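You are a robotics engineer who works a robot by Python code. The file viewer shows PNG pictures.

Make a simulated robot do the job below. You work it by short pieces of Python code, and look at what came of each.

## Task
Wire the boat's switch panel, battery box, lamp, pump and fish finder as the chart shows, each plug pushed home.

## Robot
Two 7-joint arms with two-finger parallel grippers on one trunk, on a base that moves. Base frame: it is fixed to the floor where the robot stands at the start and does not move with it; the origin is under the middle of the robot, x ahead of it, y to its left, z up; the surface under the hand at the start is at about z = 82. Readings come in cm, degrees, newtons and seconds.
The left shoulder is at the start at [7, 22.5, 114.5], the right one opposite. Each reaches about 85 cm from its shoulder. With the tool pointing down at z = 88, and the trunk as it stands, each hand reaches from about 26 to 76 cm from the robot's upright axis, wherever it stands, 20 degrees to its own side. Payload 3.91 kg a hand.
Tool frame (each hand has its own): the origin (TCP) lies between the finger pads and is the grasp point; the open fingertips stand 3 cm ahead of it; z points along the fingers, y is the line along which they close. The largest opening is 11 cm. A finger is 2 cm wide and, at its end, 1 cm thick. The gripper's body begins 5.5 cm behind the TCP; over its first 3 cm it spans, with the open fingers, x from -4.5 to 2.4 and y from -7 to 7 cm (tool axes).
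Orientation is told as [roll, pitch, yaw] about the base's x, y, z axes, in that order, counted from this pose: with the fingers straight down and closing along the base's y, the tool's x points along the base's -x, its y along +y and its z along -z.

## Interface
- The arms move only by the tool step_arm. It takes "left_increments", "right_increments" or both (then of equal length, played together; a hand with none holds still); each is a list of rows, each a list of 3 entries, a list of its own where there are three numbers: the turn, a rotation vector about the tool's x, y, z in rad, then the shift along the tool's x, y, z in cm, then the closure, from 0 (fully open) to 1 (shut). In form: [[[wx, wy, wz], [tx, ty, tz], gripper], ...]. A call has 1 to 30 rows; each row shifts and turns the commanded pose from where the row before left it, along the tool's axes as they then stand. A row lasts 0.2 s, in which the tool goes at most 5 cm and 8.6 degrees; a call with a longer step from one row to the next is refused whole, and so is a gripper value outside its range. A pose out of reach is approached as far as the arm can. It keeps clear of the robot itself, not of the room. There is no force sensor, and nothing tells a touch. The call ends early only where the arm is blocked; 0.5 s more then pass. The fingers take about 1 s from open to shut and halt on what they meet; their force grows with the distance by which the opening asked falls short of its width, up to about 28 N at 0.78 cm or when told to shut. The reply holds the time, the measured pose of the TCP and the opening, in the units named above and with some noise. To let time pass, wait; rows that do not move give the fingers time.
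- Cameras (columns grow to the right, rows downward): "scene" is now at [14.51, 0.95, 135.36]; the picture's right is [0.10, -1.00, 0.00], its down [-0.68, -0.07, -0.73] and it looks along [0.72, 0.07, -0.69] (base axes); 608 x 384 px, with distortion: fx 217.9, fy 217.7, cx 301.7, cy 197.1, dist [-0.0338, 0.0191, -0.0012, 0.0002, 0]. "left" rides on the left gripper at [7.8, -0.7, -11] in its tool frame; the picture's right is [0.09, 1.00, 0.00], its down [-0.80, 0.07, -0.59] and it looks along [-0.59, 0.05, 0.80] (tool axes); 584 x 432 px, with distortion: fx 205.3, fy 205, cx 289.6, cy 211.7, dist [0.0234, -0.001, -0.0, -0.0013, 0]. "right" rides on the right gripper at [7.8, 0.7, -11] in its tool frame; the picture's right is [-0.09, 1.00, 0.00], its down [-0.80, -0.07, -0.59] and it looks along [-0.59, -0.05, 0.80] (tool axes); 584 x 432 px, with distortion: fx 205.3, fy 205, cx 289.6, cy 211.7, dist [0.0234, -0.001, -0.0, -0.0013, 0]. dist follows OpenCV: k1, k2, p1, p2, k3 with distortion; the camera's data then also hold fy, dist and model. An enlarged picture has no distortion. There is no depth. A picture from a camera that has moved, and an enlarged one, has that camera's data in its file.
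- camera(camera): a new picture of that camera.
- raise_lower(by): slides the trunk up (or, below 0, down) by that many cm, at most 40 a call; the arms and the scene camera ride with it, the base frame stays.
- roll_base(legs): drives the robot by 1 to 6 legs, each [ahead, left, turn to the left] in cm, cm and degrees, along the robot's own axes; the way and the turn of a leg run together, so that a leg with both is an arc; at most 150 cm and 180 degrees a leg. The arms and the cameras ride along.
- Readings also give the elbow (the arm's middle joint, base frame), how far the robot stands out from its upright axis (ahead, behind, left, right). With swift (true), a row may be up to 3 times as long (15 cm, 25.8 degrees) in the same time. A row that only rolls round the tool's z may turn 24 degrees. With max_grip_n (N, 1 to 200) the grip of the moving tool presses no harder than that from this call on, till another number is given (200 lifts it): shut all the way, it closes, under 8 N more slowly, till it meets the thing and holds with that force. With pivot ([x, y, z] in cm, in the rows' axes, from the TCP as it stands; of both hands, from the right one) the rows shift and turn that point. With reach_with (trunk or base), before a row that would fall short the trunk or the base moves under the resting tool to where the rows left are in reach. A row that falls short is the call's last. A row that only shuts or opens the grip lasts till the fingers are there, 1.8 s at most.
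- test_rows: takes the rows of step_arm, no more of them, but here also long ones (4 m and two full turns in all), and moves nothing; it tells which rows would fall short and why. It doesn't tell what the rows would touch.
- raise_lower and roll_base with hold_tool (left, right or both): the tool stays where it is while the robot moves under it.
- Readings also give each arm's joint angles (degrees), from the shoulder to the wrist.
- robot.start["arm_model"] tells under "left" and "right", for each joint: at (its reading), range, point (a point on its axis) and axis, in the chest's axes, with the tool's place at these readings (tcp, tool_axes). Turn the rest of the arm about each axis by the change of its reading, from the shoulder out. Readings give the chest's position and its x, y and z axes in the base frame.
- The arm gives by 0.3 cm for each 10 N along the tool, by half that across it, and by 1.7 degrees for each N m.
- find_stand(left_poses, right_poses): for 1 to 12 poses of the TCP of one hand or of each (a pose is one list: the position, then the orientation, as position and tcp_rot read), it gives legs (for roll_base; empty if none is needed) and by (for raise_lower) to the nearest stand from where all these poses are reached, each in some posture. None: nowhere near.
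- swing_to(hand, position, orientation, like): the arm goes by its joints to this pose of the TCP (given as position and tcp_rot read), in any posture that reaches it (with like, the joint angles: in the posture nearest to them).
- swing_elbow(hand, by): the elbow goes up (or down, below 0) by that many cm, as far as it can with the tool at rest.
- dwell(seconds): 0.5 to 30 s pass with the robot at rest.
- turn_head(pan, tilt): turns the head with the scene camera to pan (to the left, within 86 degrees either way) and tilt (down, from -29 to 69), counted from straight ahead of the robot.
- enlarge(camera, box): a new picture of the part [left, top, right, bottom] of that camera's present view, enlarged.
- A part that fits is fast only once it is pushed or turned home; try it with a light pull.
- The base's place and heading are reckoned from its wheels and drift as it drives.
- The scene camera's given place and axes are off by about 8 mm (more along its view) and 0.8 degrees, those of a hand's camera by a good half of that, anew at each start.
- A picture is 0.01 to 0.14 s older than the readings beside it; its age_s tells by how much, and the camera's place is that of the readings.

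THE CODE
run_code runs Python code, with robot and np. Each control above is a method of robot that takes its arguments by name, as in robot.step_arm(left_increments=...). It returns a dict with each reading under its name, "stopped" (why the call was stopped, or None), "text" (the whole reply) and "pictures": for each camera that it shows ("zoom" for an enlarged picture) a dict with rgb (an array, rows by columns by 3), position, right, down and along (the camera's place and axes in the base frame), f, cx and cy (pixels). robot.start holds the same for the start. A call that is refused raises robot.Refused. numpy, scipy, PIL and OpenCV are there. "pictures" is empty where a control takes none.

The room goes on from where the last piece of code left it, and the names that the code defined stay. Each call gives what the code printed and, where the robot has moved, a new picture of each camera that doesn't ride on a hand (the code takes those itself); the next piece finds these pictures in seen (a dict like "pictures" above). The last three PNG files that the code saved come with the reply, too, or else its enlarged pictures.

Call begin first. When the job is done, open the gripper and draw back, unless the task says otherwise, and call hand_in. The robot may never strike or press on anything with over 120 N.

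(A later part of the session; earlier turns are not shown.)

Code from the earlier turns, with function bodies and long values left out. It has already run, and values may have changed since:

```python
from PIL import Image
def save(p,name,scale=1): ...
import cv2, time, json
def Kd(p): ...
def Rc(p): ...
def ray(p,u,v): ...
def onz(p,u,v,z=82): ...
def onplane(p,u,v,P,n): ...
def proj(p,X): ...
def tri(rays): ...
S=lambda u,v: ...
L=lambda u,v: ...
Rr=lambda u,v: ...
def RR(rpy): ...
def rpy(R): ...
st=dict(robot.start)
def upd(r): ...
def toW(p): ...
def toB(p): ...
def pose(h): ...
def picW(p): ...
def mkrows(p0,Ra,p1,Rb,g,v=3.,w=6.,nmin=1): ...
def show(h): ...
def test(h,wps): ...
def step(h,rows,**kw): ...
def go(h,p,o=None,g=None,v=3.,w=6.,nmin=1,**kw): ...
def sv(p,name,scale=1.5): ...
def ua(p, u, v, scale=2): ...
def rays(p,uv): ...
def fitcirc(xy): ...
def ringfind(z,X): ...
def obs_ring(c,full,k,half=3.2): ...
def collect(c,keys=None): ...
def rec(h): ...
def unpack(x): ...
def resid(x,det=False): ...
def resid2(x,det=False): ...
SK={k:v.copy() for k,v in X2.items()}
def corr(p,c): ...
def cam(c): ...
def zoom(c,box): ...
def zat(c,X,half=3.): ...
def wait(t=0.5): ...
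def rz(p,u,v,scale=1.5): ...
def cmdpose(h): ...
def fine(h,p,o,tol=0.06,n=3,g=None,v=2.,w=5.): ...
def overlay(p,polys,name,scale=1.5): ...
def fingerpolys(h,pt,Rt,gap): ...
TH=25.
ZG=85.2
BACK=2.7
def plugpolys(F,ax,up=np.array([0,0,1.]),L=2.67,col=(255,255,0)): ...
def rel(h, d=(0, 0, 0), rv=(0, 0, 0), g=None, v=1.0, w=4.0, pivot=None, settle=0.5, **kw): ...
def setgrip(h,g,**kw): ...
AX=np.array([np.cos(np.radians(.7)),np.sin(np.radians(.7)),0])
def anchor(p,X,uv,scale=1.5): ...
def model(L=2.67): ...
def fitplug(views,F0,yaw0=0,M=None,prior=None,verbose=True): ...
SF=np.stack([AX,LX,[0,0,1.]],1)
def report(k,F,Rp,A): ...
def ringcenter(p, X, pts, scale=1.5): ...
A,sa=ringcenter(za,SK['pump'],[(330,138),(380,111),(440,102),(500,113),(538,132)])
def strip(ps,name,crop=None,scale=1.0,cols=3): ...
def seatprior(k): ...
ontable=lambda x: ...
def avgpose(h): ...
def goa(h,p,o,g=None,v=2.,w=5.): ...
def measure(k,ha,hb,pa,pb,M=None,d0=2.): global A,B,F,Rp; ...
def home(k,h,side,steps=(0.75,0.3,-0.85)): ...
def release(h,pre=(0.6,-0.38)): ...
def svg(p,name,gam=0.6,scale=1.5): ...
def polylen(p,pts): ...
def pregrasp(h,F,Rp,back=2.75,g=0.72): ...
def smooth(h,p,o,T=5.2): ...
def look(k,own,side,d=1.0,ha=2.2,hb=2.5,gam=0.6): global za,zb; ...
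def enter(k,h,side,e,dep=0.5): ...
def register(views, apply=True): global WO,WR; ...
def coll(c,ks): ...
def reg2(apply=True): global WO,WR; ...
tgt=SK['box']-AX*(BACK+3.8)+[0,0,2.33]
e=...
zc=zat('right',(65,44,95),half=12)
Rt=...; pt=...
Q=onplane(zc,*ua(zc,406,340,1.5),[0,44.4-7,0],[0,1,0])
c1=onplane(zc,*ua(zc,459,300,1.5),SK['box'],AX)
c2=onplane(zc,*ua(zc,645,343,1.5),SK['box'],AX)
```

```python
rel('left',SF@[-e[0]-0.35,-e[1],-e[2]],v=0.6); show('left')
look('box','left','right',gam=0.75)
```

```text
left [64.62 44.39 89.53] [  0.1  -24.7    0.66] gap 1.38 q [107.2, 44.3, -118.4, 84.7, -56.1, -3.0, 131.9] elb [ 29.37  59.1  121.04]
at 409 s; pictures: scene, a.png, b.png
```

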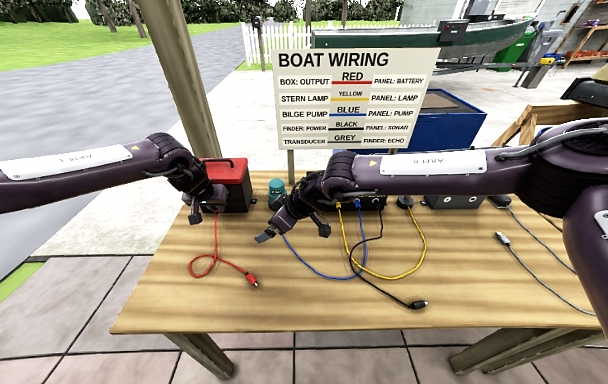

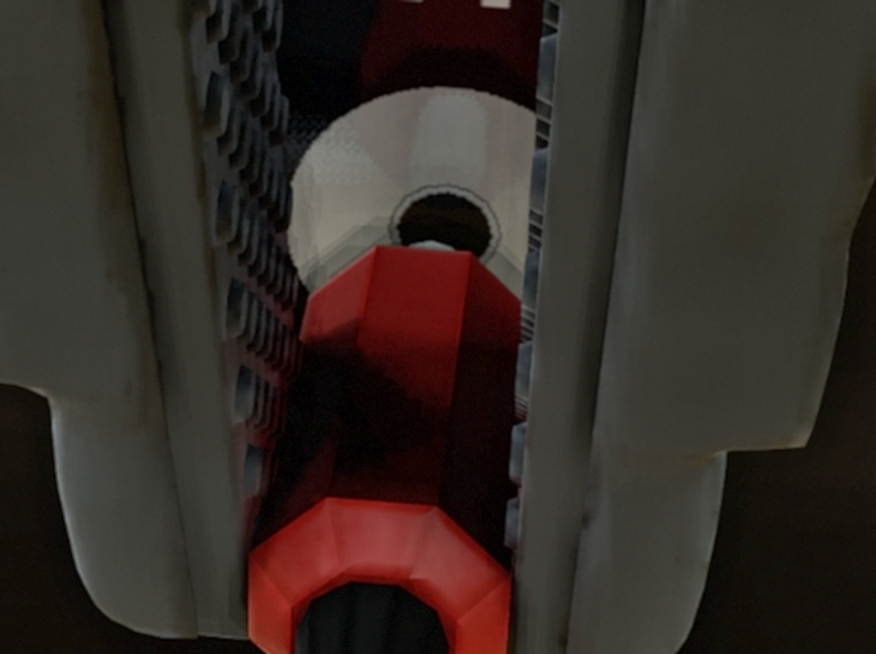

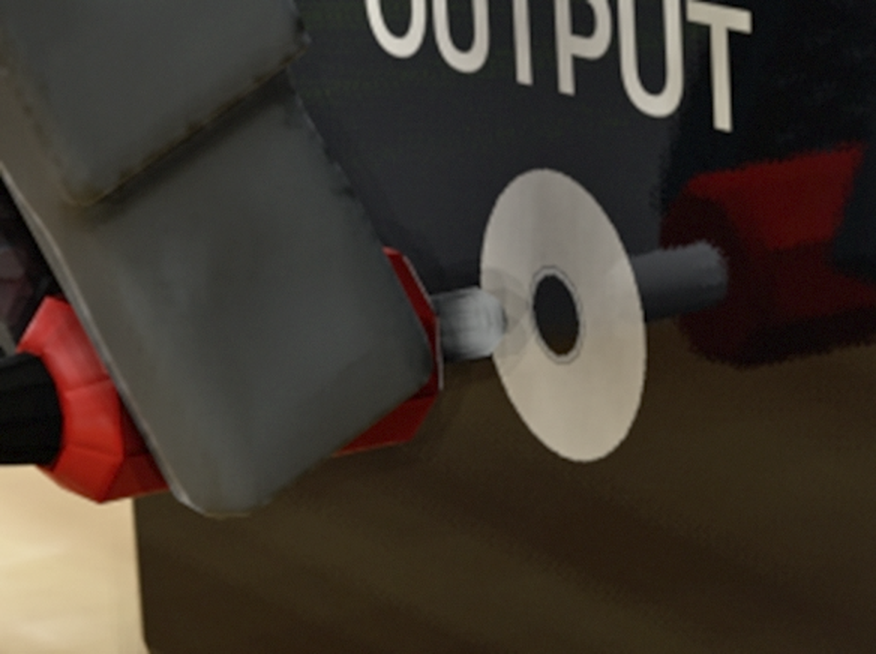

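```python
e=measure('box',(445,231),(557,314),dict(FTL=(377,245),FTR=(471,252),FUL=(309,296),RTL=(329,498),RTR=(437,506),RUL=(250,555),RUR=(510,574)),
  dict(FTR=(402,254),FUR=(435,312),FLR=(440,392),FBR=(409,441),RBR=(102,503),RLR=(122,457),tip=(497,321)))
enter('box','left','right',e)
```

```text
face [67.14 44.38 87.22] rpy [-1.23  0.53  0.23] FTL:0.00 FTR:0.01 FUL:0.01 RTL:0.02 RTR:0.01 RUL:0.02 RUR:0.02 FTR:0.04 FUR:0.03 FLR:0.03 FBR:0.02 RBR:0.01 RLR:0.02 tip:0.02
tip rel socket [-0.55  0.03  0.05] face in tool [-1.46 -0.    3.26]
left [65.42 44.37 89.45] [  0.2  -24.4    0.66] gap 1.38 q [106.3, 42.4, -118.1, 81.5, -56.1, -1.8, 131.0] elb [ 30.36  58.23 120.69]
at 412 s; pictures: scene, a.png
```

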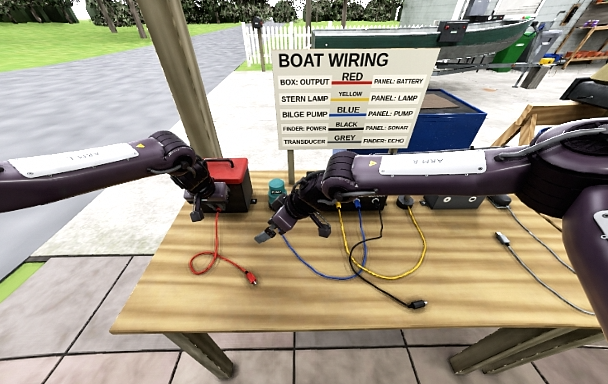

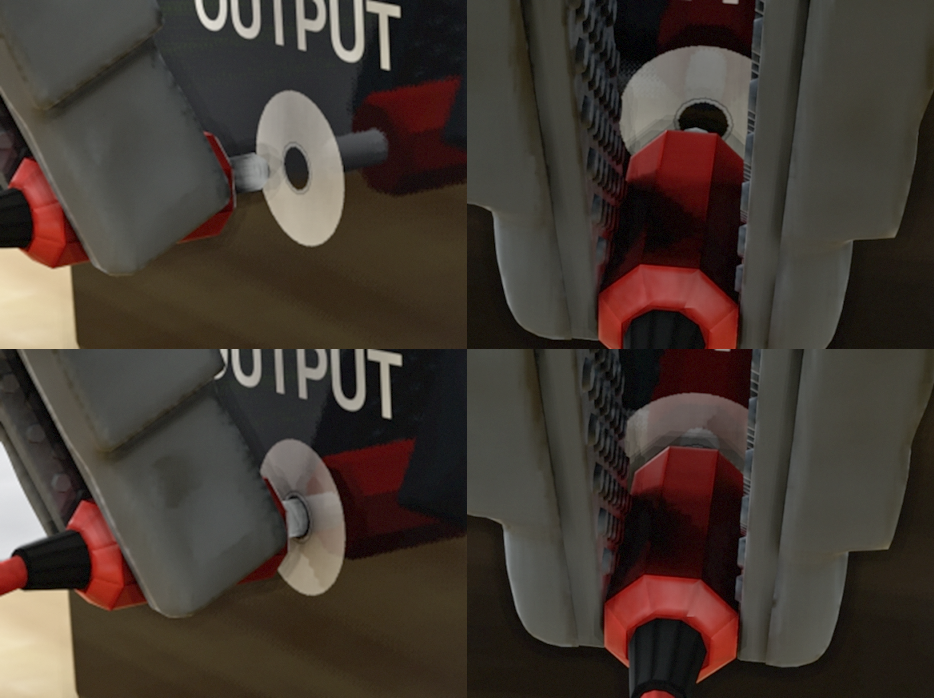

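```python
home('box','left','right',steps=(0.9,0.3,-0.95))
```

```text
0.9 [66.   44.44 89.44] [  0.1  -24.2    0.76]
0.3 [66.03 44.44 89.46] [  0.2  -23.7    0.56]
-0.95 [65.98 44.43 89.4 ] [  0.1  -24.9    0.76]
at 418 s; pictures: scene, a.png
```

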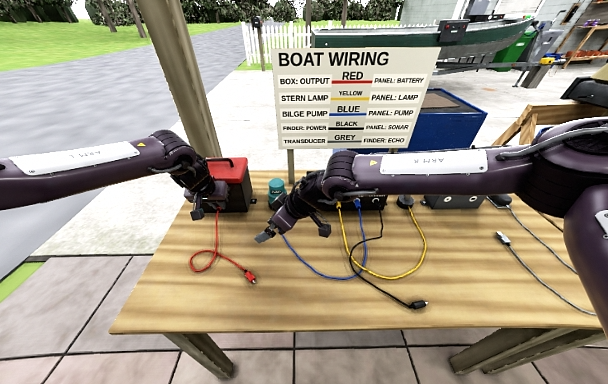

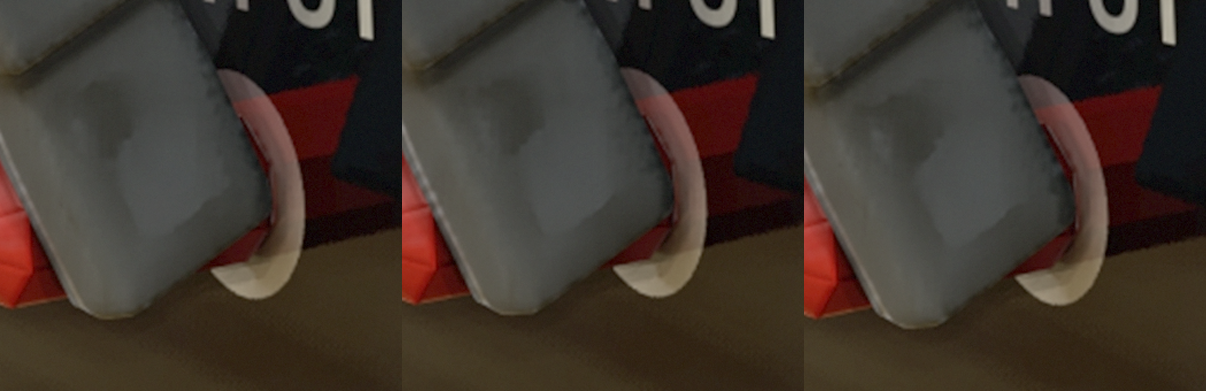

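```python
def release(h,pre=(0.7,-0.5)):
    for d in pre: rel(h,SF@[d,0,0],v=0.2,settle=0)
    wait(); setgrip(h,0.72)
    rel(h,(-2.5,0,3.5),v=1)
release('left')
go('left',(56,46,98),(0,-25,-20),v=2); wait()
zb=zat('right',SK['box']-AX*1.5,half=2.2); sv(zb,'b.png',1.2)
go('right',(52,8,97),(0,-35,55)); go('right',(48,-10,98),(0,-35,55))
go('left',(46,38,97),(0,-25,-100)); wait(); show('left')
sv(cam('left'),'a.png'); sv(zoom('scene',[160,190,310,310]),'c.png',1.3)
```

```text
left gap 3.09
  off by [-0.27 -0.24 -0.43] 0.4
clock: 427.0
left_position: [60.38, 42.77, 97.99]
left_tcp_rot: [-0.2, -25.1, -7.7]
left_finger_gap: 3.09
left_joint angles: [122.1, 63.5, -116.8, 104.1, -64.9, 5.4, 111.8]
left_elbow: [22.0, 54.06, 1
left [45.99 37.74 96.81] [  0.   -24.6  -99.54] gap 3.09 q [125.7, 58.9, -122.6, 108.6, -65.5, 35.2, 44.0] elb [ 21.9   64.16 123.82]
at 433 s; pictures: scene, b.png, a.png, c.png
```

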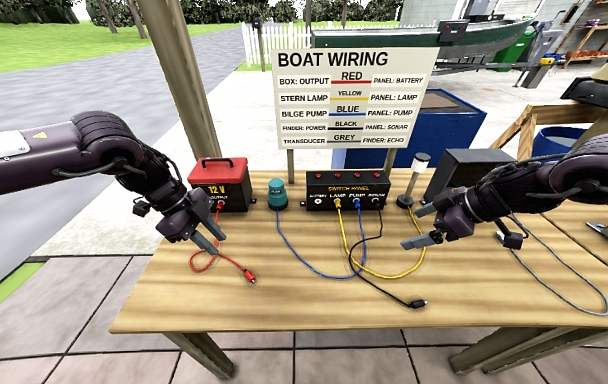

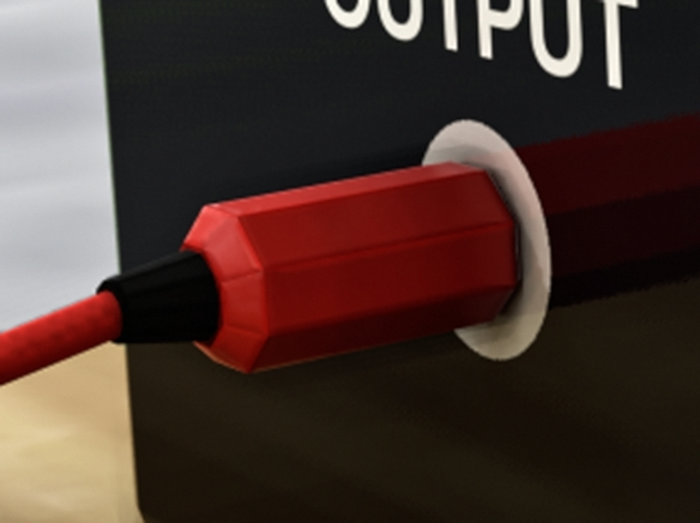

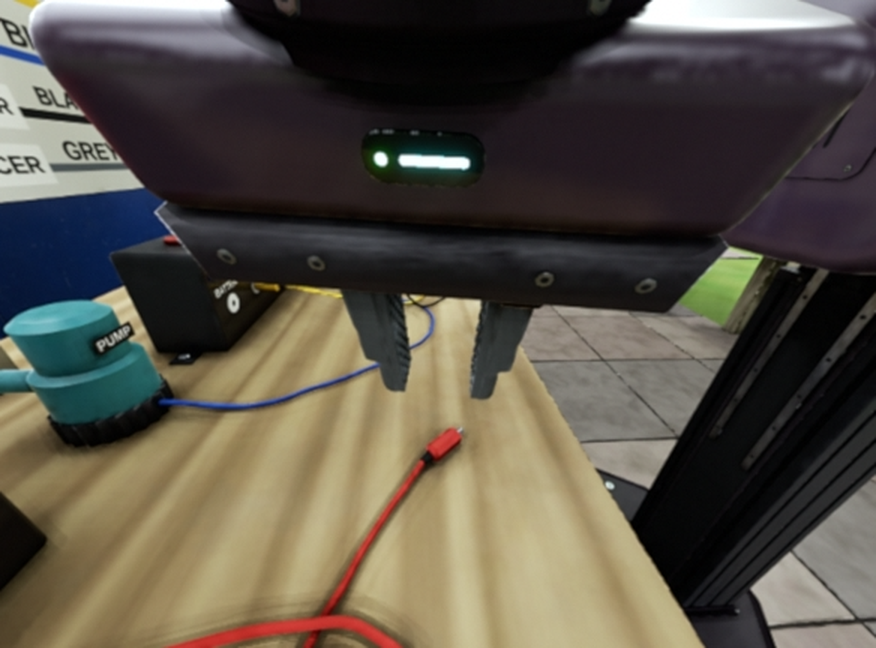

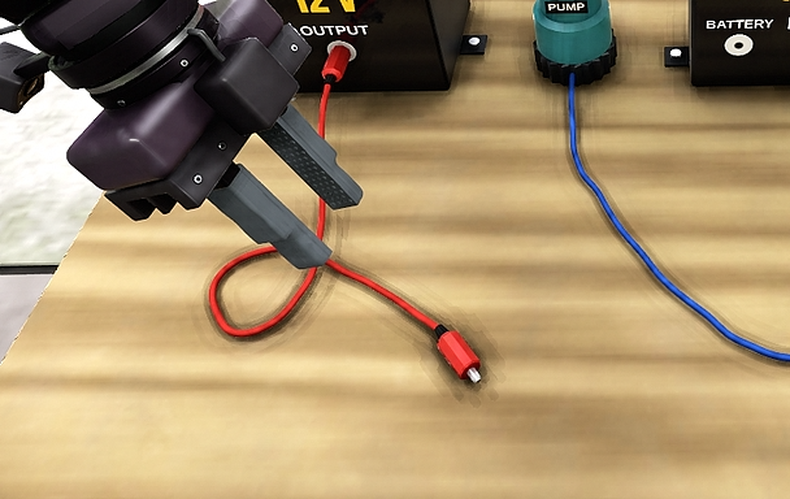

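```python
a=cam('left'); Xp=onz(a,*ua(a,444,444,1.5),82.8); print(Xp)
go('left',(46.5,35,92),(0,-25,-135)); wait()
za=zat('left',Xp,half=3.4); sv(za,'b.png')
go('left',(50,48,100),(0,-25,-70)); go('left',(46,58,104),(0,-25,-50)); show('left')
g=np.array([Xp[0]+1,Xp[1]+1,85.2])
print(test('right',[((47,5,100),(0,-TH,110)),((46,20,100),(0,-TH,170)),(g+[0,0,8],(0,-TH,225)),(g,(0,-TH,225)),(g+[3,2,22],(0,-TH,225)),((50,32,108),(0,-TH,140)),((53,30,108),(0,-TH,60)),((58,18,98),(0,-TH,0)),((66.5,12,89.4),(0,-TH,0))]))
```

```text
[44.37 30.87 82.8 ]
left [ 46.05  57.82 103.95] [  0.3  -25.5  -49.84] gap 3.09 q [160.3, 83.2, -141.2, 100.9, -85.1, 23.8, 59.6] elb [ 10.78  69.07 118.96]
right hand would fall short: row 7, 8, 9, 10, 11, 12, 13, 14, 15, 16 (row 7: the arm would meet the robot's body; short by 0.7 cm and 3.0 degrees; another posture of the arm reaches the last pose; with reach_with the robot looks for a place from which the rows are in reach)
at 441 s; pictures: scene, b.png
```

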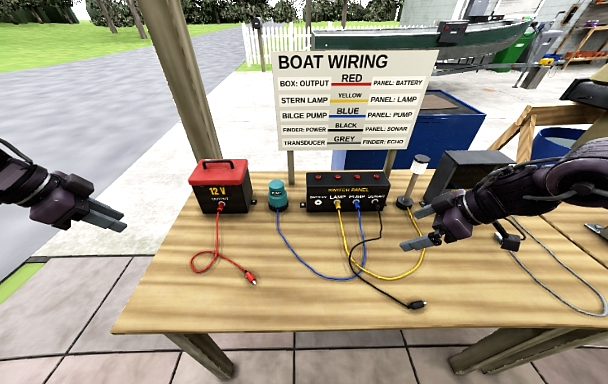

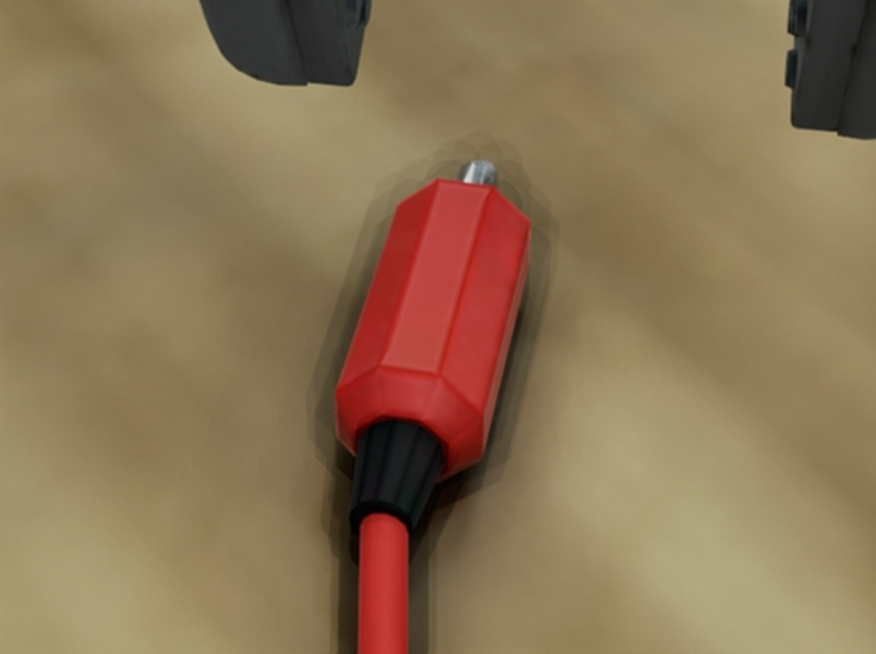

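```python
F,Rp=fitplug([(za,dict(FTL=(438,180),FTR=(493,186),FUL=(397,206),FUR=(531,222),RTL=(379,365),RTR=(441,376),RUL=(335,391),RUR=(485,415)))],Xp,-140,prior=ontable)
yaw=np.degrees(np.arctan2(Rp[1,0],Rp[0,0]))%360; g=F-Rp[:,0]*2.75; g[2]=ZG; print(yaw,g)
for sh in (15,22):
    o=np.array([0,-sh,0])
    print(sh,test('right',[((47,-2,100),(0,-TH,110)),(np.array([46,25,100])+o,(0,-TH,170)),(g+[0,0,8]+o,(0,-TH,yaw)),(g+o,(0,-TH,yaw)),(g+[3,2,20]+o,(0,-TH,yaw)),(np.array([50,34,106])+o,(0,-TH,140)),(np.array([54,32,106])+o,(0,-TH,60)),(np.array([58,18,98])+o,(0,-TH,0)),(np.array([66.5,12,89.4])+o,(0,-TH,0))]))
```

```text
face [43.33 29.97 82.78] rpy [  -0.09    0.06 -138.76] FTL:0.01 FTR:0.01 FUL:0.02 FUR:0.01 RTL:0.01 RTR:0.00 RUL:0.01 RUR:0.01
221.23670752348517 [45.39 31.78 85.2 ]
15 right hand would fall short: row 11, 12, 13, 14, 15, 16, 17 (row 11: the arm would meet the robot's body; short by 5.5 cm and 0.0 degrees; another posture of the arm reaches the last pose; with reach_with the robot looks for a place from which the rows are in reach)
22 right hand would fall short: row 12, 13, 14, 15 (row 12: the arm would meet the robot's body; short by 4.5 cm and 0.0 degrees; another posture of the arm reaches the last pose; with reach_with the robot looks for a place from which the rows are in reach)
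at 441 s; pictures: scene
```

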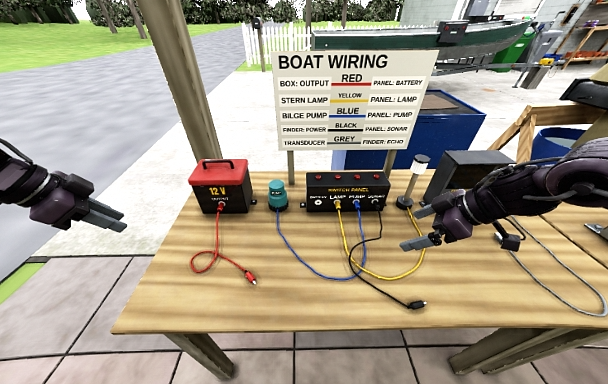

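```python
for sh,dz in ((20,8),(20,14),(26,10)):
    o=np.array([0,-sh,-dz]); W_=lambda *v: np.array(v,float)+o
    print(sh,dz,test('right',[(W_(47,18,102),(0,-TH,110)),(W_(46,25,100),(0,-TH,170)),(g+[0,0,8]+o,(0,-TH,yaw)),(g+o,(0,-TH,yaw)),(g+[2,4,17]+o,(0,-TH,yaw)),(W_(49,36,103),(0,-TH,140)),(W_(52,34,103),(0,-TH,60)),(W_(56,28,100),(0,-TH,10)),(W_(60,14,94),(0,-TH,0)),(W_(66.5,12,89.4),(0,-TH,0))]))
```

```text
20 8 every row is in reach
20 14 every row is in reach
26 10 every row is in reach
at 441 s; pictures: scene
```

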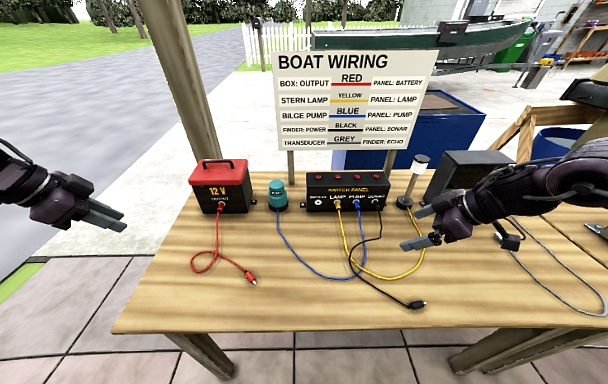

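```python
upd(robot.raise_lower(by=8))
r=upd(robot.roll_base(legs=[[0,20,0]])); print(r['stopped'],st['robot x, y, heading'],toW([*st['robot x, y, heading'][:2],0]))
go('right',(52,14,95),(0,-35,5)); wait(); coll('right',['bat'])
go('right',(50,20,97),(0,-35,50)); wait(); coll('right',['box'])
go('left',(52,52,98),(0,-30,-40)); wait(); coll('left',['box','bat'])
go('left',(46,72,108),(0,-25,-50))
print(test('right',[((47,20,102),(0,-TH,110)),((46,25,100),(0,-TH,170)),(g+[1,1,7],(0,-TH,yaw))]))
go('right',(47,20,102),(0,-TH,110),g=0.72); go('right',(46,25,100),(0,-TH,170)); go('right',g+[1,1,7],(0,-TH,yaw)); wait(); show('right')
reg2()
za=zat('right',F-Rp[:,0]*1.5,half=3.4); sv(za,'b.png')
```

```text
None [8.23, 21.3, 12.9] [ 0.47 36.43  0.06]
right bat [69.16 12.28 87.24] 1.14
  off by [ 0.33  0.18 -0.19] 0.3
clock: 452.8
left_position: [55.53, 47.77, 97.75]
left_tcp_rot: [0.0, -29.9, -27.9]
left_finger_gap: 3.09
left_joint angles: [112.7, 54.6, -122.6, 115.3, -43.7, -3.7, 108.0]
left_elbow: [22.49, 71.3, 
  off by [-0.69 -0.37  0.26] 0.3
clock: 456.1
left_position: [44.51, 65.27, 108.2]
left_tcp_rot: [-0.2, -24.9, -37.3]
left_finger_gap: 3.09
left_joint angles: [131.1, 85.6, -114.8, 111.9, -80.3, 18.4, 70.4]
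left_elbow: [7.33, 74.42, 
every row is in reach
right [46.38 32.83 92.31] [   0.    -24.9  -138.84] gap 3.03 q [110.3, -11.9, -137.7, 72.7, -68.4, 49.4, -57.5] elb [ 35.52  21.43 131.8 ]
[0.31 0.28 0.   0.02] [-0.01 -0.17 -0.28  0.    0.18]
at 464 s; pictures: scene, b.png
```

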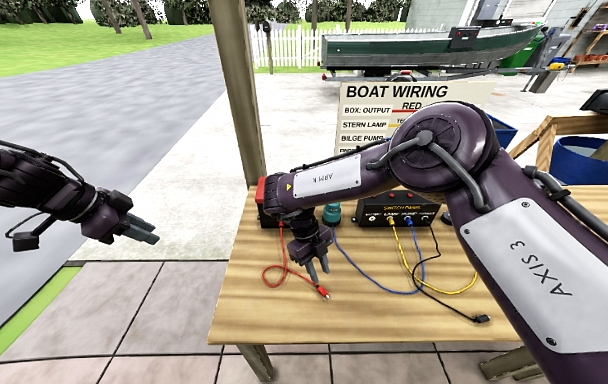

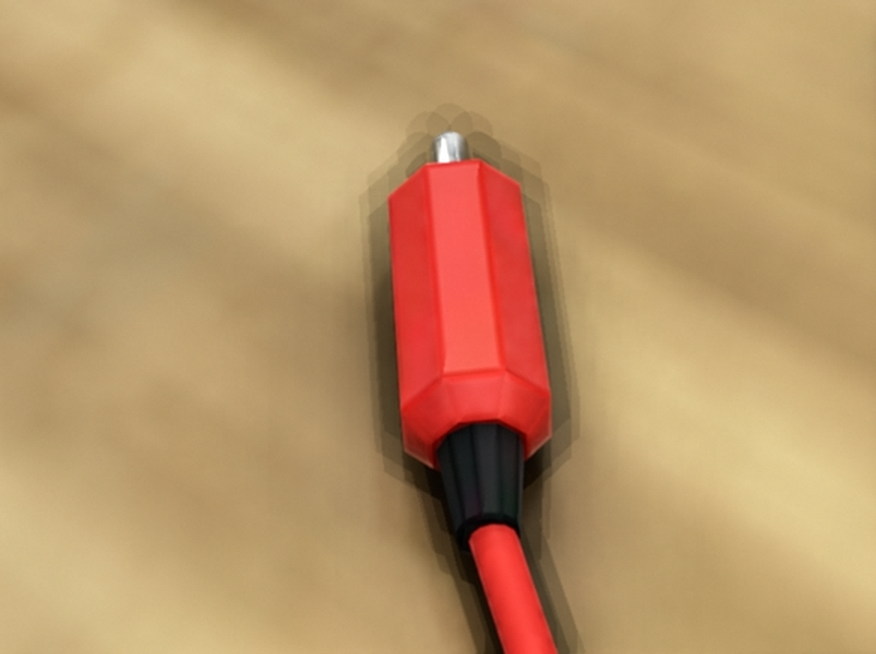

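```python
F,Rp=fitplug([(za,dict(FTL=(426,164),FTR=(479,159),FUL=(389,198),FUR=(520,185),RTL=(443,376),RTR=(504,369),RUL=(400,408),RUR=(550,393)))],F,-140,prior=ontable)
pregrasp('right',F,Rp,back=2.85)
```

```text
face [43.09 30.18 82.77] rpy [  -0.2     0.05 -138.82] FTL:0.02 FTR:0.02 FUL:0.02 FUR:0.02 RTL:0.02 RTR:0.01 RUL:0.01 RUR:0.01
right at [45.39 31.93 86.99] [   0.02  -24.87 -138.83] err [ 0.16 -0.13 -0.21] gap 3.03 q [101.8, -10.7, -137.2, 69.9, -68.5, 42.1, -57.7]
at [-0.07  0.04  0.06]
at 468 s; pictures: scene, a.png
```

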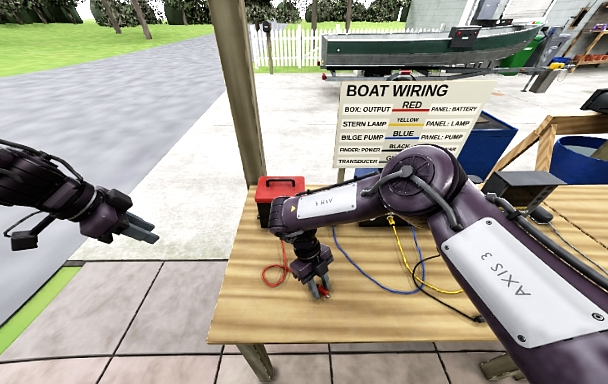

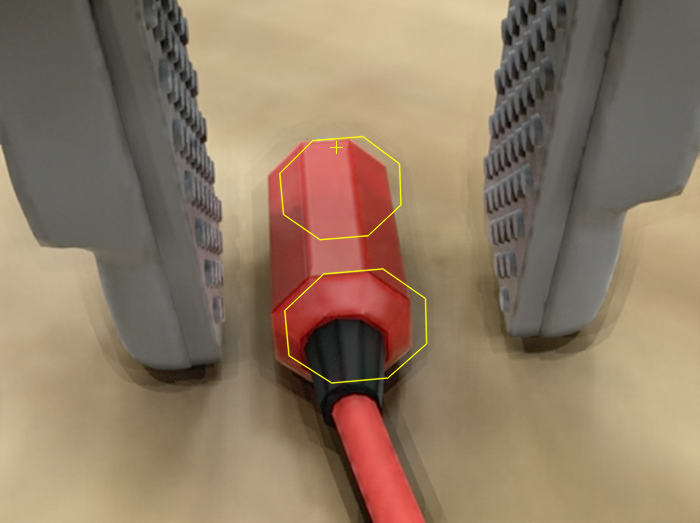

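```python
rel('right',0.22*Rp[:,1]); setgrip('right',1.0)
rel('right',(0,0,4),v=1)
go('right',g+[1,3,16],(0,-TH,yaw),v=1.2); wait()
z0=zat('left',(52,38,90),half=16)
go('right',(48,35,102),(0,-TH,140),v=1.2,w=4); wait()
z1=zat('left',(52,38,90),half=16); show('right')
strip([z0,z1],'a.png',cols=2)
```

```text
right gap 1.36
right [ 48.01  34.91 102.02] [ -0.2  -25.4  140.56] gap 1.36 q [107.6, 17.6, -109.7, 81.7, -70.3, 43.0, 17.2] elb [ 35.4    6.26 131.23]
at 481 s; pictures: scene, a.png
```

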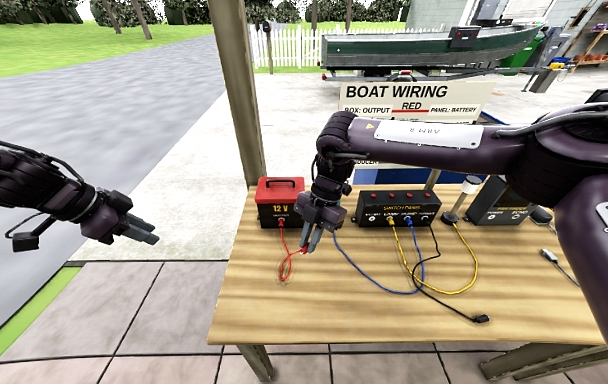

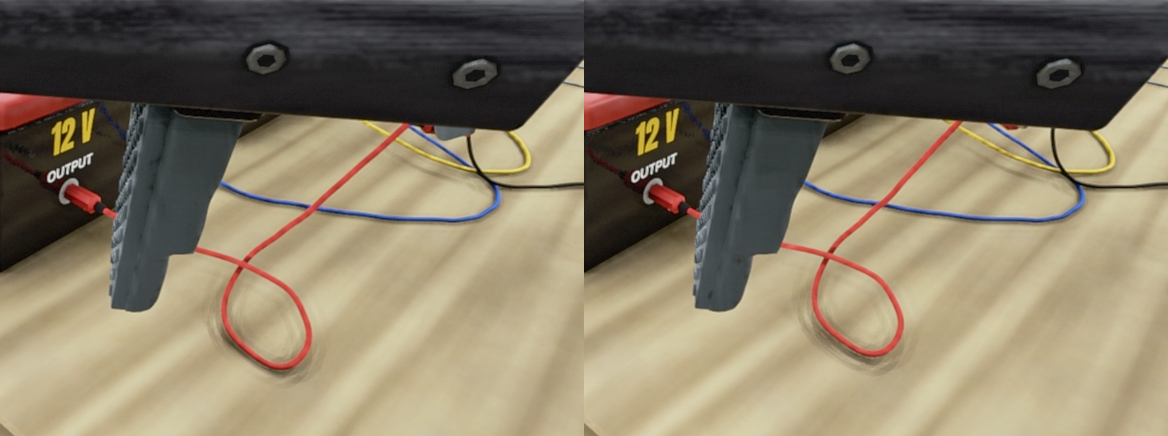

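```python
go('left',(44,68,104),(0,-38,-65),g=0)
go('right',(51,35,102),(0,-TH,70),v=1.2,w=4); wait()
z0=zat('left',(52,38,92),half=16)
go('right',(54,33,101),(0,-TH,10),v=1.2,w=4); wait(1)
z1=zat('left',(52,38,92),half=16); show('right')
strip([z0,z1],'a.png',cols=2)
```

```text
right [ 53.75  33.04 100.92] [  0.1  -25.1    9.76] gap 1.36 q [98.8, 23.7, -96.3, 100.2, -75.7, -15.8, 156.1] elb [ 35.53   3.22 127.12]
at 491 s; pictures: scene, a.png
```

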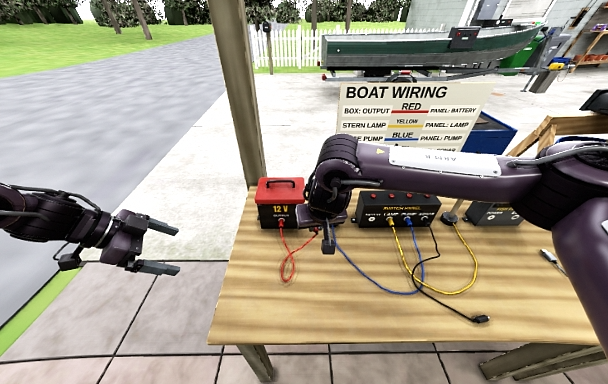

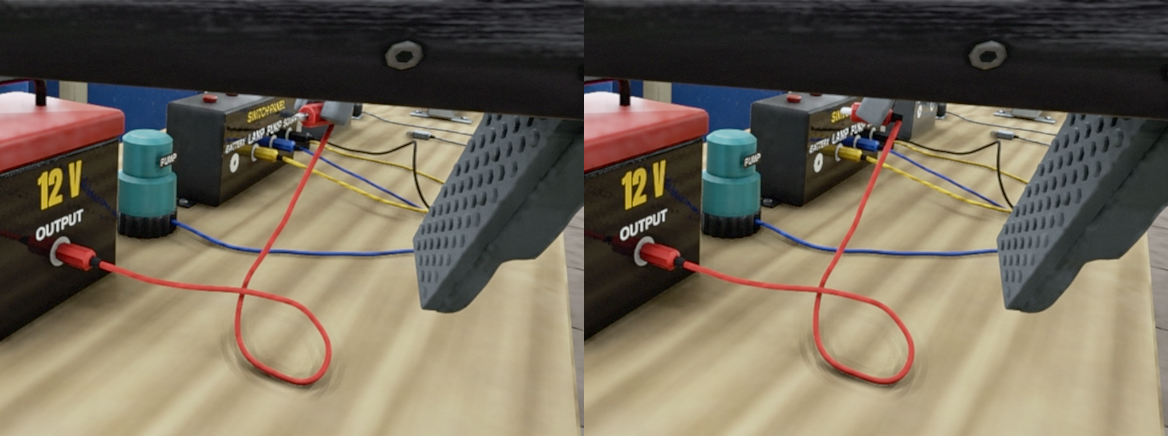

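```python
seq=[]
for p in [(54,28,101),(54,23,100),(55,18,98)]:
    go('right',p,(0,-TH,5),v=0.6); wait(1)
    seq.append(zat('left',(54,36,90),half=14))
seq.append(zoom('scene',[240,180,400,300])); seq[-1]['rgb']=cv2.resize(seq[-1]['rgb'],(584,432))
strip(seq,'a.png',cols=2,scale=0.9)
```

```text
Traceback (most recent call last):
  File "code76", line 7, in <module>
    strip(seq,'a.png',cols=2,scale=0.9)
    ~~~~~^^^^^^^^^^^^^^^^^^^^^^^^^^^^^^
  File "code27", line 10, in strip
    Image.fromarray(np.vstack([np.hstack(ims[i:i+cols]) for i in range(0,len(ims),cols)])).save(name)
                               ~~~~~~~~~^^^^^^^^^^^^^^^
ValueError: all the input array dimensions except for the concatenation axis must match exactly, but along dimension 0, the array at index 0 has size 392 and the array at index 1 has size 389
at 501 s; pictures: scene, 855_zoom.png, 859_zoom.png, 860_zoom.png
```

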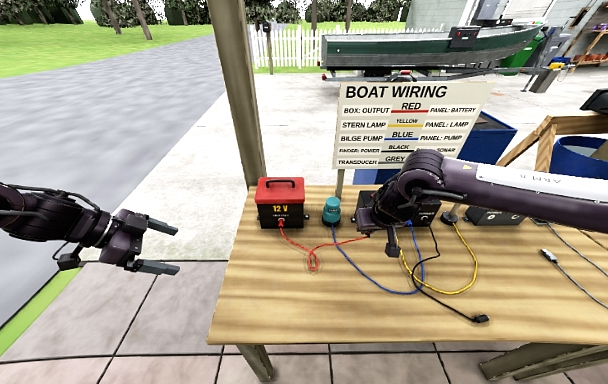

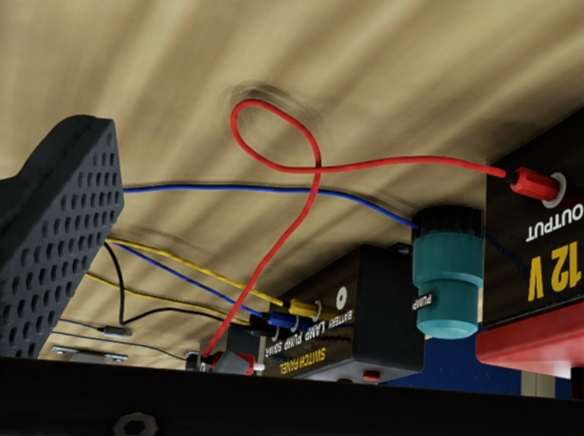

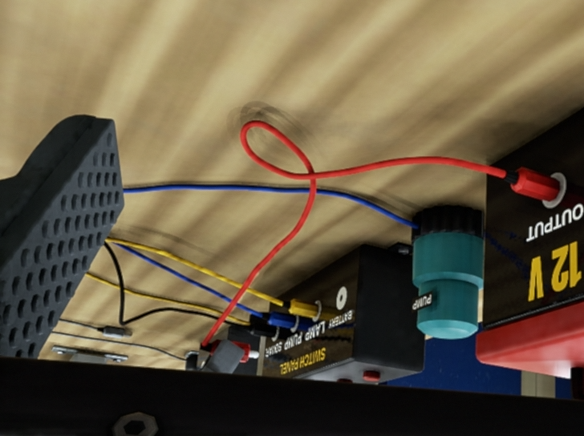

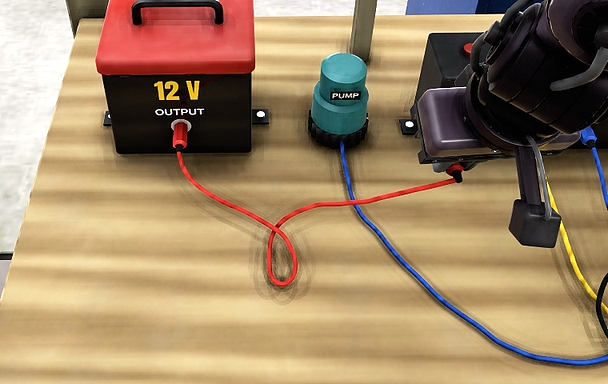

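```python
def strip(ps,name,crop=None,scale=1.0,cols=3,gam=0.65):
    ims=[]
    for p in ps:
        im=p['rgb'][::-1,::-1] if p['cam']!='scene' else p['rgb']
        if crop: im=im[crop[1]:crop[3],crop[0]:crop[2]]
        im=np.ascontiguousarray((255*(im/255.)**gam).astype(np.uint8))
        sz=ims[0].shape[1::-1] if ims else (int(im.shape[1]*scale),int(im.shape[0]*scale))
        ims.append(cv2.resize(im,sz,interpolation=cv2.INTER_CUBIC))
    while len(ims)%cols: ims.append(ims[0]*0)
    Image.fromarray(np.vstack([np.hstack(ims[i:i+cols]) for i in range(0,len(ims),cols)])).save(name)
seq=[]
for p in [(55,15,98),(55,12.5,98)]:
    go('right',p,(0,-TH,5),v=0.5); wait(2)
    seq.append(zat('left',(56,32,90),half=12))
seq.append(zoom('scene',[265,195,400,295]))
strip(seq,'a.png',cols=3,scale=0.75)
```

```text
at 508 s; pictures: scene, a.png
```

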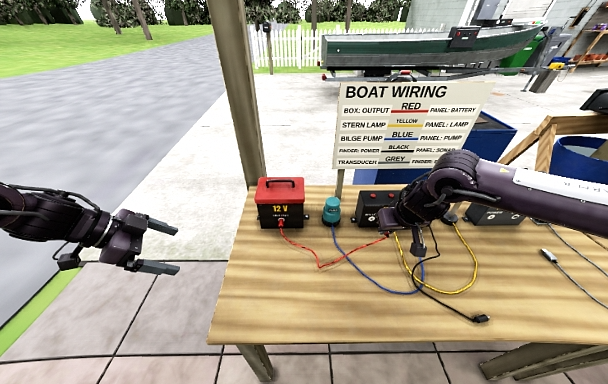

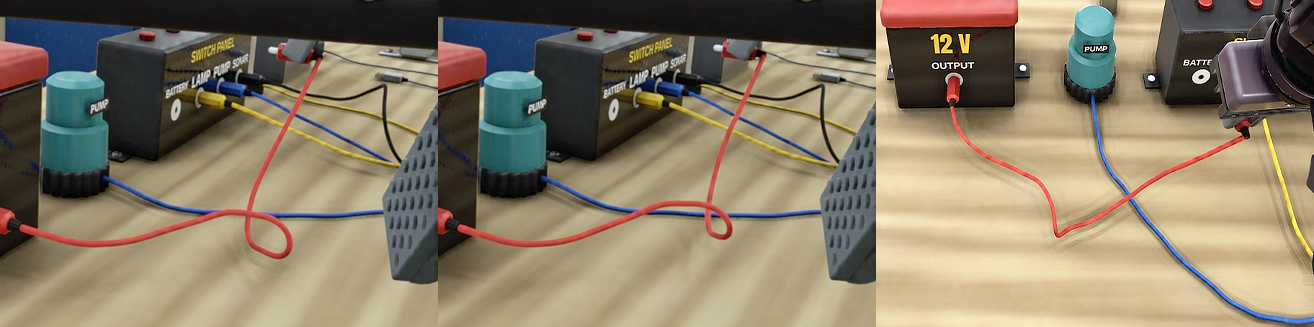

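```python
seq=[]
for p in [(54.5,9,97),(54,6.5,97)]:
    go('right',p,(0,-TH,5),v=0.5); wait(2)
    seq.append(zat('left',(56,30,90),half=12))
seq.append(zoom('scene',[265,195,420,295]))
strip(seq,'a.png',cols=3,scale=0.75)
```

```text
at 516 s; pictures: scene, a.png
```

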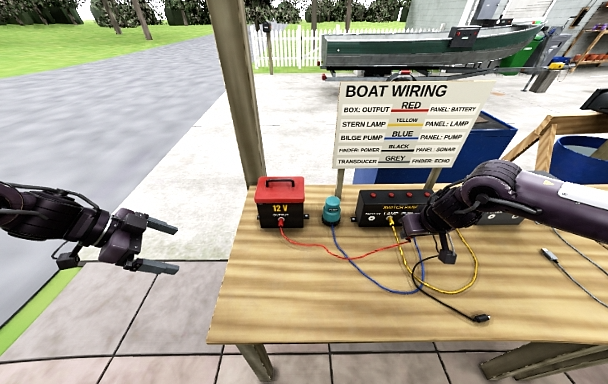

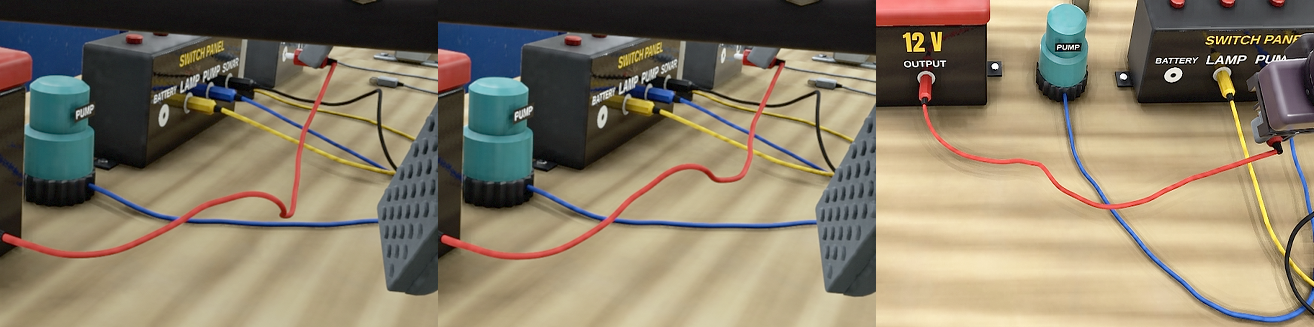

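```python
tgt=SK['bat']-AX*(BACK+3.8)+[0,0,2.33]
go('right',tgt+[-4,0,4],(0,-TH,.7),v=1.0)
goa('right',tgt+[-.5,0,0],(0,-TH,.7),v=1.0)
go('left',(50,45,102),(0,-38,-62)); 
sv(zoom('scene',[265,195,420,295]),'c.png',1)
go('left',(55,31.5,94),(0,-38,-62),v=1.5); wait(); show('left')
look('bat','right','left',d=3,ha=2.8,hb=3.5,gam=0.8)
```

```text
right at [61.98 11.79 89.35] [ -0.27 -24.8    0.55] err [-0.19 -0.13 -0.05] gap 1.36 q [92.1, 44.7, -110.4, 87.0, -52.4, -14.2, 130.2]
  off by [-0.21 -0.03 -0.5 ] 0.4
clock: 522.6
left_position: [54.83, 40.52, 101.45]
left_tcp_rot: [0.3, -37.7, -50.0]
left_finger_gap: 10.99
left_joint angles: [110.4, 54.1, -116.2, 117.4, -38.2, 5.2, 92.7]
left_elbow: [23.28, 71.15,
left [55.1  31.57 94.27] [ -0.1  -37.9  -62.14] gap 10.99 q [96.2, 25.6, -113.9, 94.9, -30.6, -1.1, 97.3] elb [ 34.85  69.99 125.53]
at 526 s; pictures: scene, c.png, a.png, b.png
```

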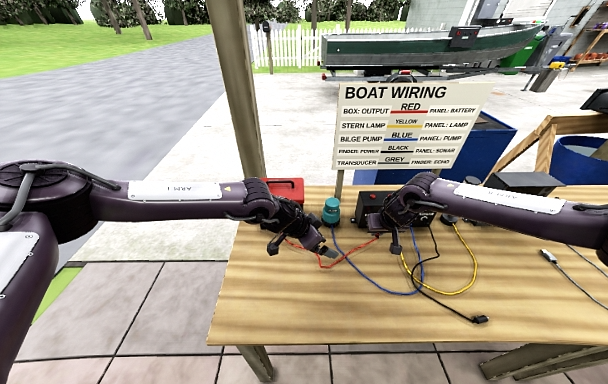

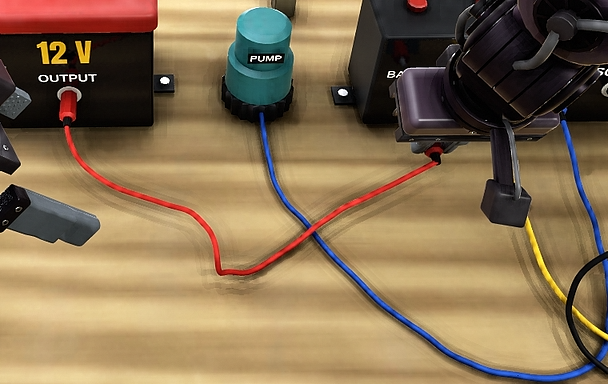

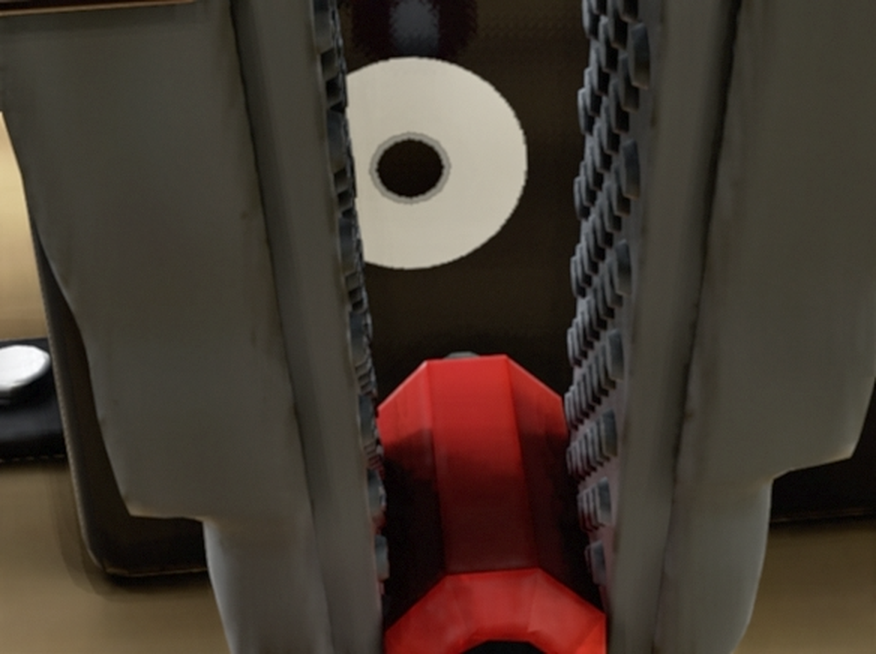

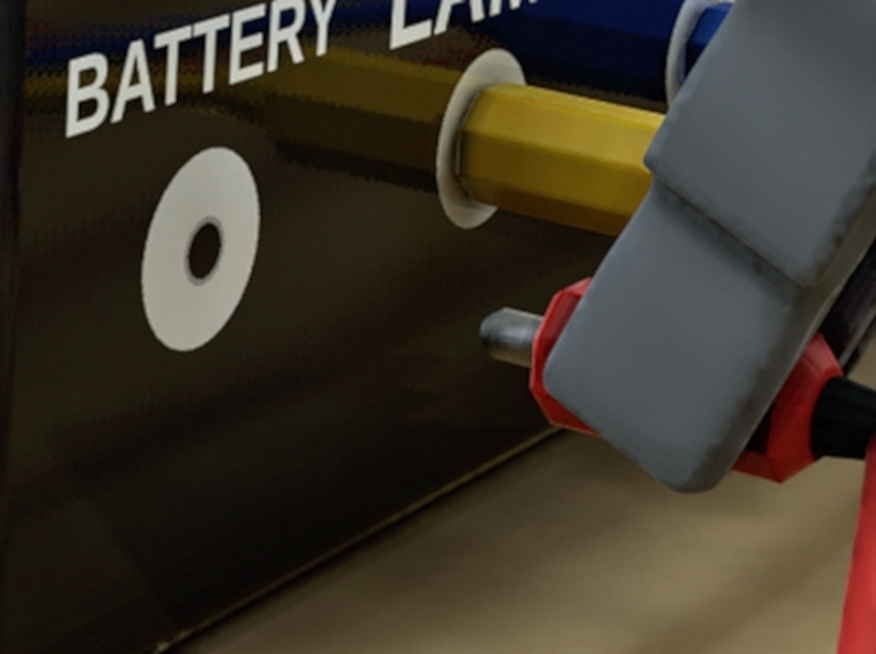

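```python
e=measure('bat',(410,167),(205,251),dict(FTL=(426,361),FTR=(506,355),FUL=(377,412),FUR=(563,398),RTL=(446,575),RTR=(540,568)),
  dict(FTL=(555,294),FUL=(534,336),FLL=(531,389),FBL=(553,423),RBL=(779,482),RLL=(767,455),tip=(486,330)))
q1=onz(A,*ua(A,115,577,1.5),82.05); q2=onz(A,*ua(A,860,516,1.5),82.05); print(q1,q2,np.degrees(np.arctan2(q2[0]-q1[0],q1[1]-q2[1])))
rel('right',SF@[-e[0]-0.45,-e[1],-e[2]],v=0.6); show('right')
look('bat','right','left',gam=0.75)
```

```text
face [64.64 11.68 86.86] rpy [ 0.61 -0.18  0.63] FTL:0.02 FTR:0.02 FUL:0.03 FUR:0.01 RTL:0.03 RTR:0.03 FTL:0.08 FUL:0.07 FLL:0.08 FBL:0.04 RBL:0.04 RLL:0.03 tip:0.03
tip rel socket [-3.53 -0.26 -0.2 ] face in tool [-1.45  0.01  3.42]
[69.47 15.62 82.05] [69.55  7.12 82.05] 0.5250880926233906
right [65.22 11.97 89.48] [ -0.1  -24.9    0.46] gap 1.36 q [90.5, 39.6, -109.5, 77.7, -51.7, -11.3, 127.3] elb [ 31.96  -3.87 122.84]
at 528 s; pictures: scene, a.png, b.png
```

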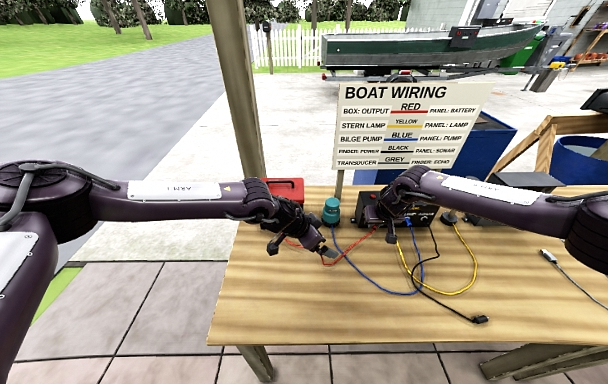

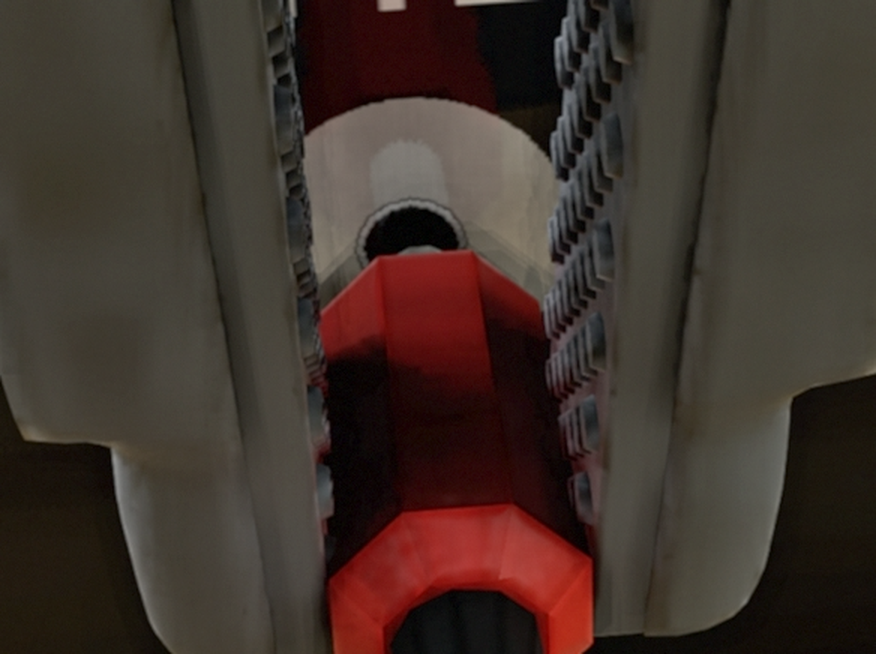

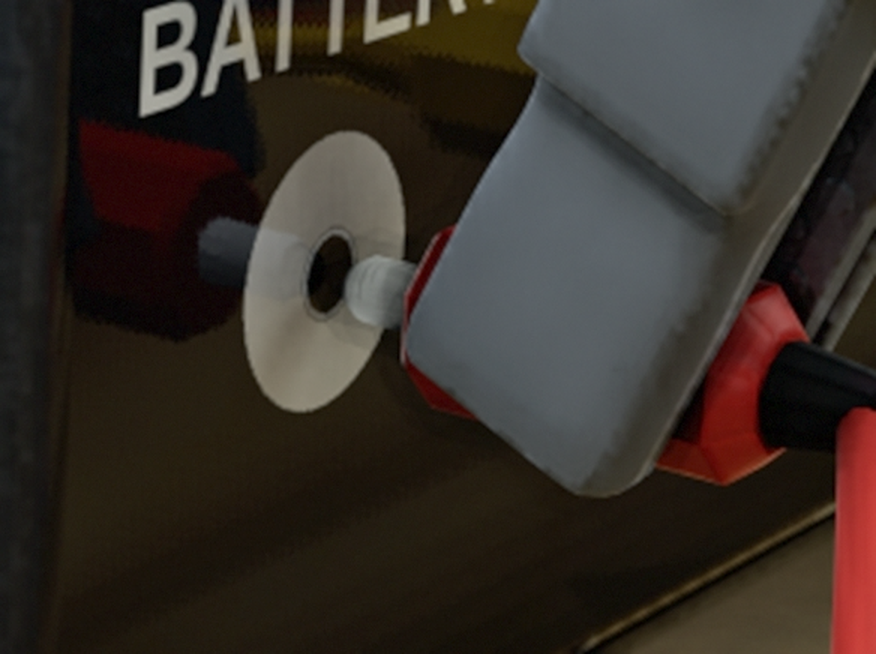

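```python
e=measure('bat',(412,243),(329,274),dict(FTL=(380,257),FTR=(473,250),FUL=(321,317),RTL=(403,512),RTR=(512,504),RUL=(330,581),RUR=(592,556)),
  dict(FTL=(435,235),FUL=(405,294),FLL=(402,363),FBL=(432,408),RBL=(723,486),RLL=(699,444),tip=(353,287)))
enter('bat','right','left',e)
```

```text
face [67.94 11.94 87.  ] rpy [ 0.1  -0.3   0.61] FTL:0.02 FTR:0.01 FUL:0.03 RTL:0.02 RTR:0.03 RUL:0.02 RUR:0.01 FTL:0.07 FUL:0.04 FLL:0.07 FBL:0.02 RBL:0.03 RLL:0.04 tip:0.01
tip rel socket [-0.22 -0.05 -0.07] face in tool [-1.46  0.    3.45]
right [65.65 12.02 89.58] [ -0.2  -24.4    0.46] gap 1.36 q [90.4, 38.6, -109.3, 76.0, -52.2, -10.5, 126.9] elb [ 32.07  -3.8  123.06]
at 532 s; pictures: scene, a.png
```

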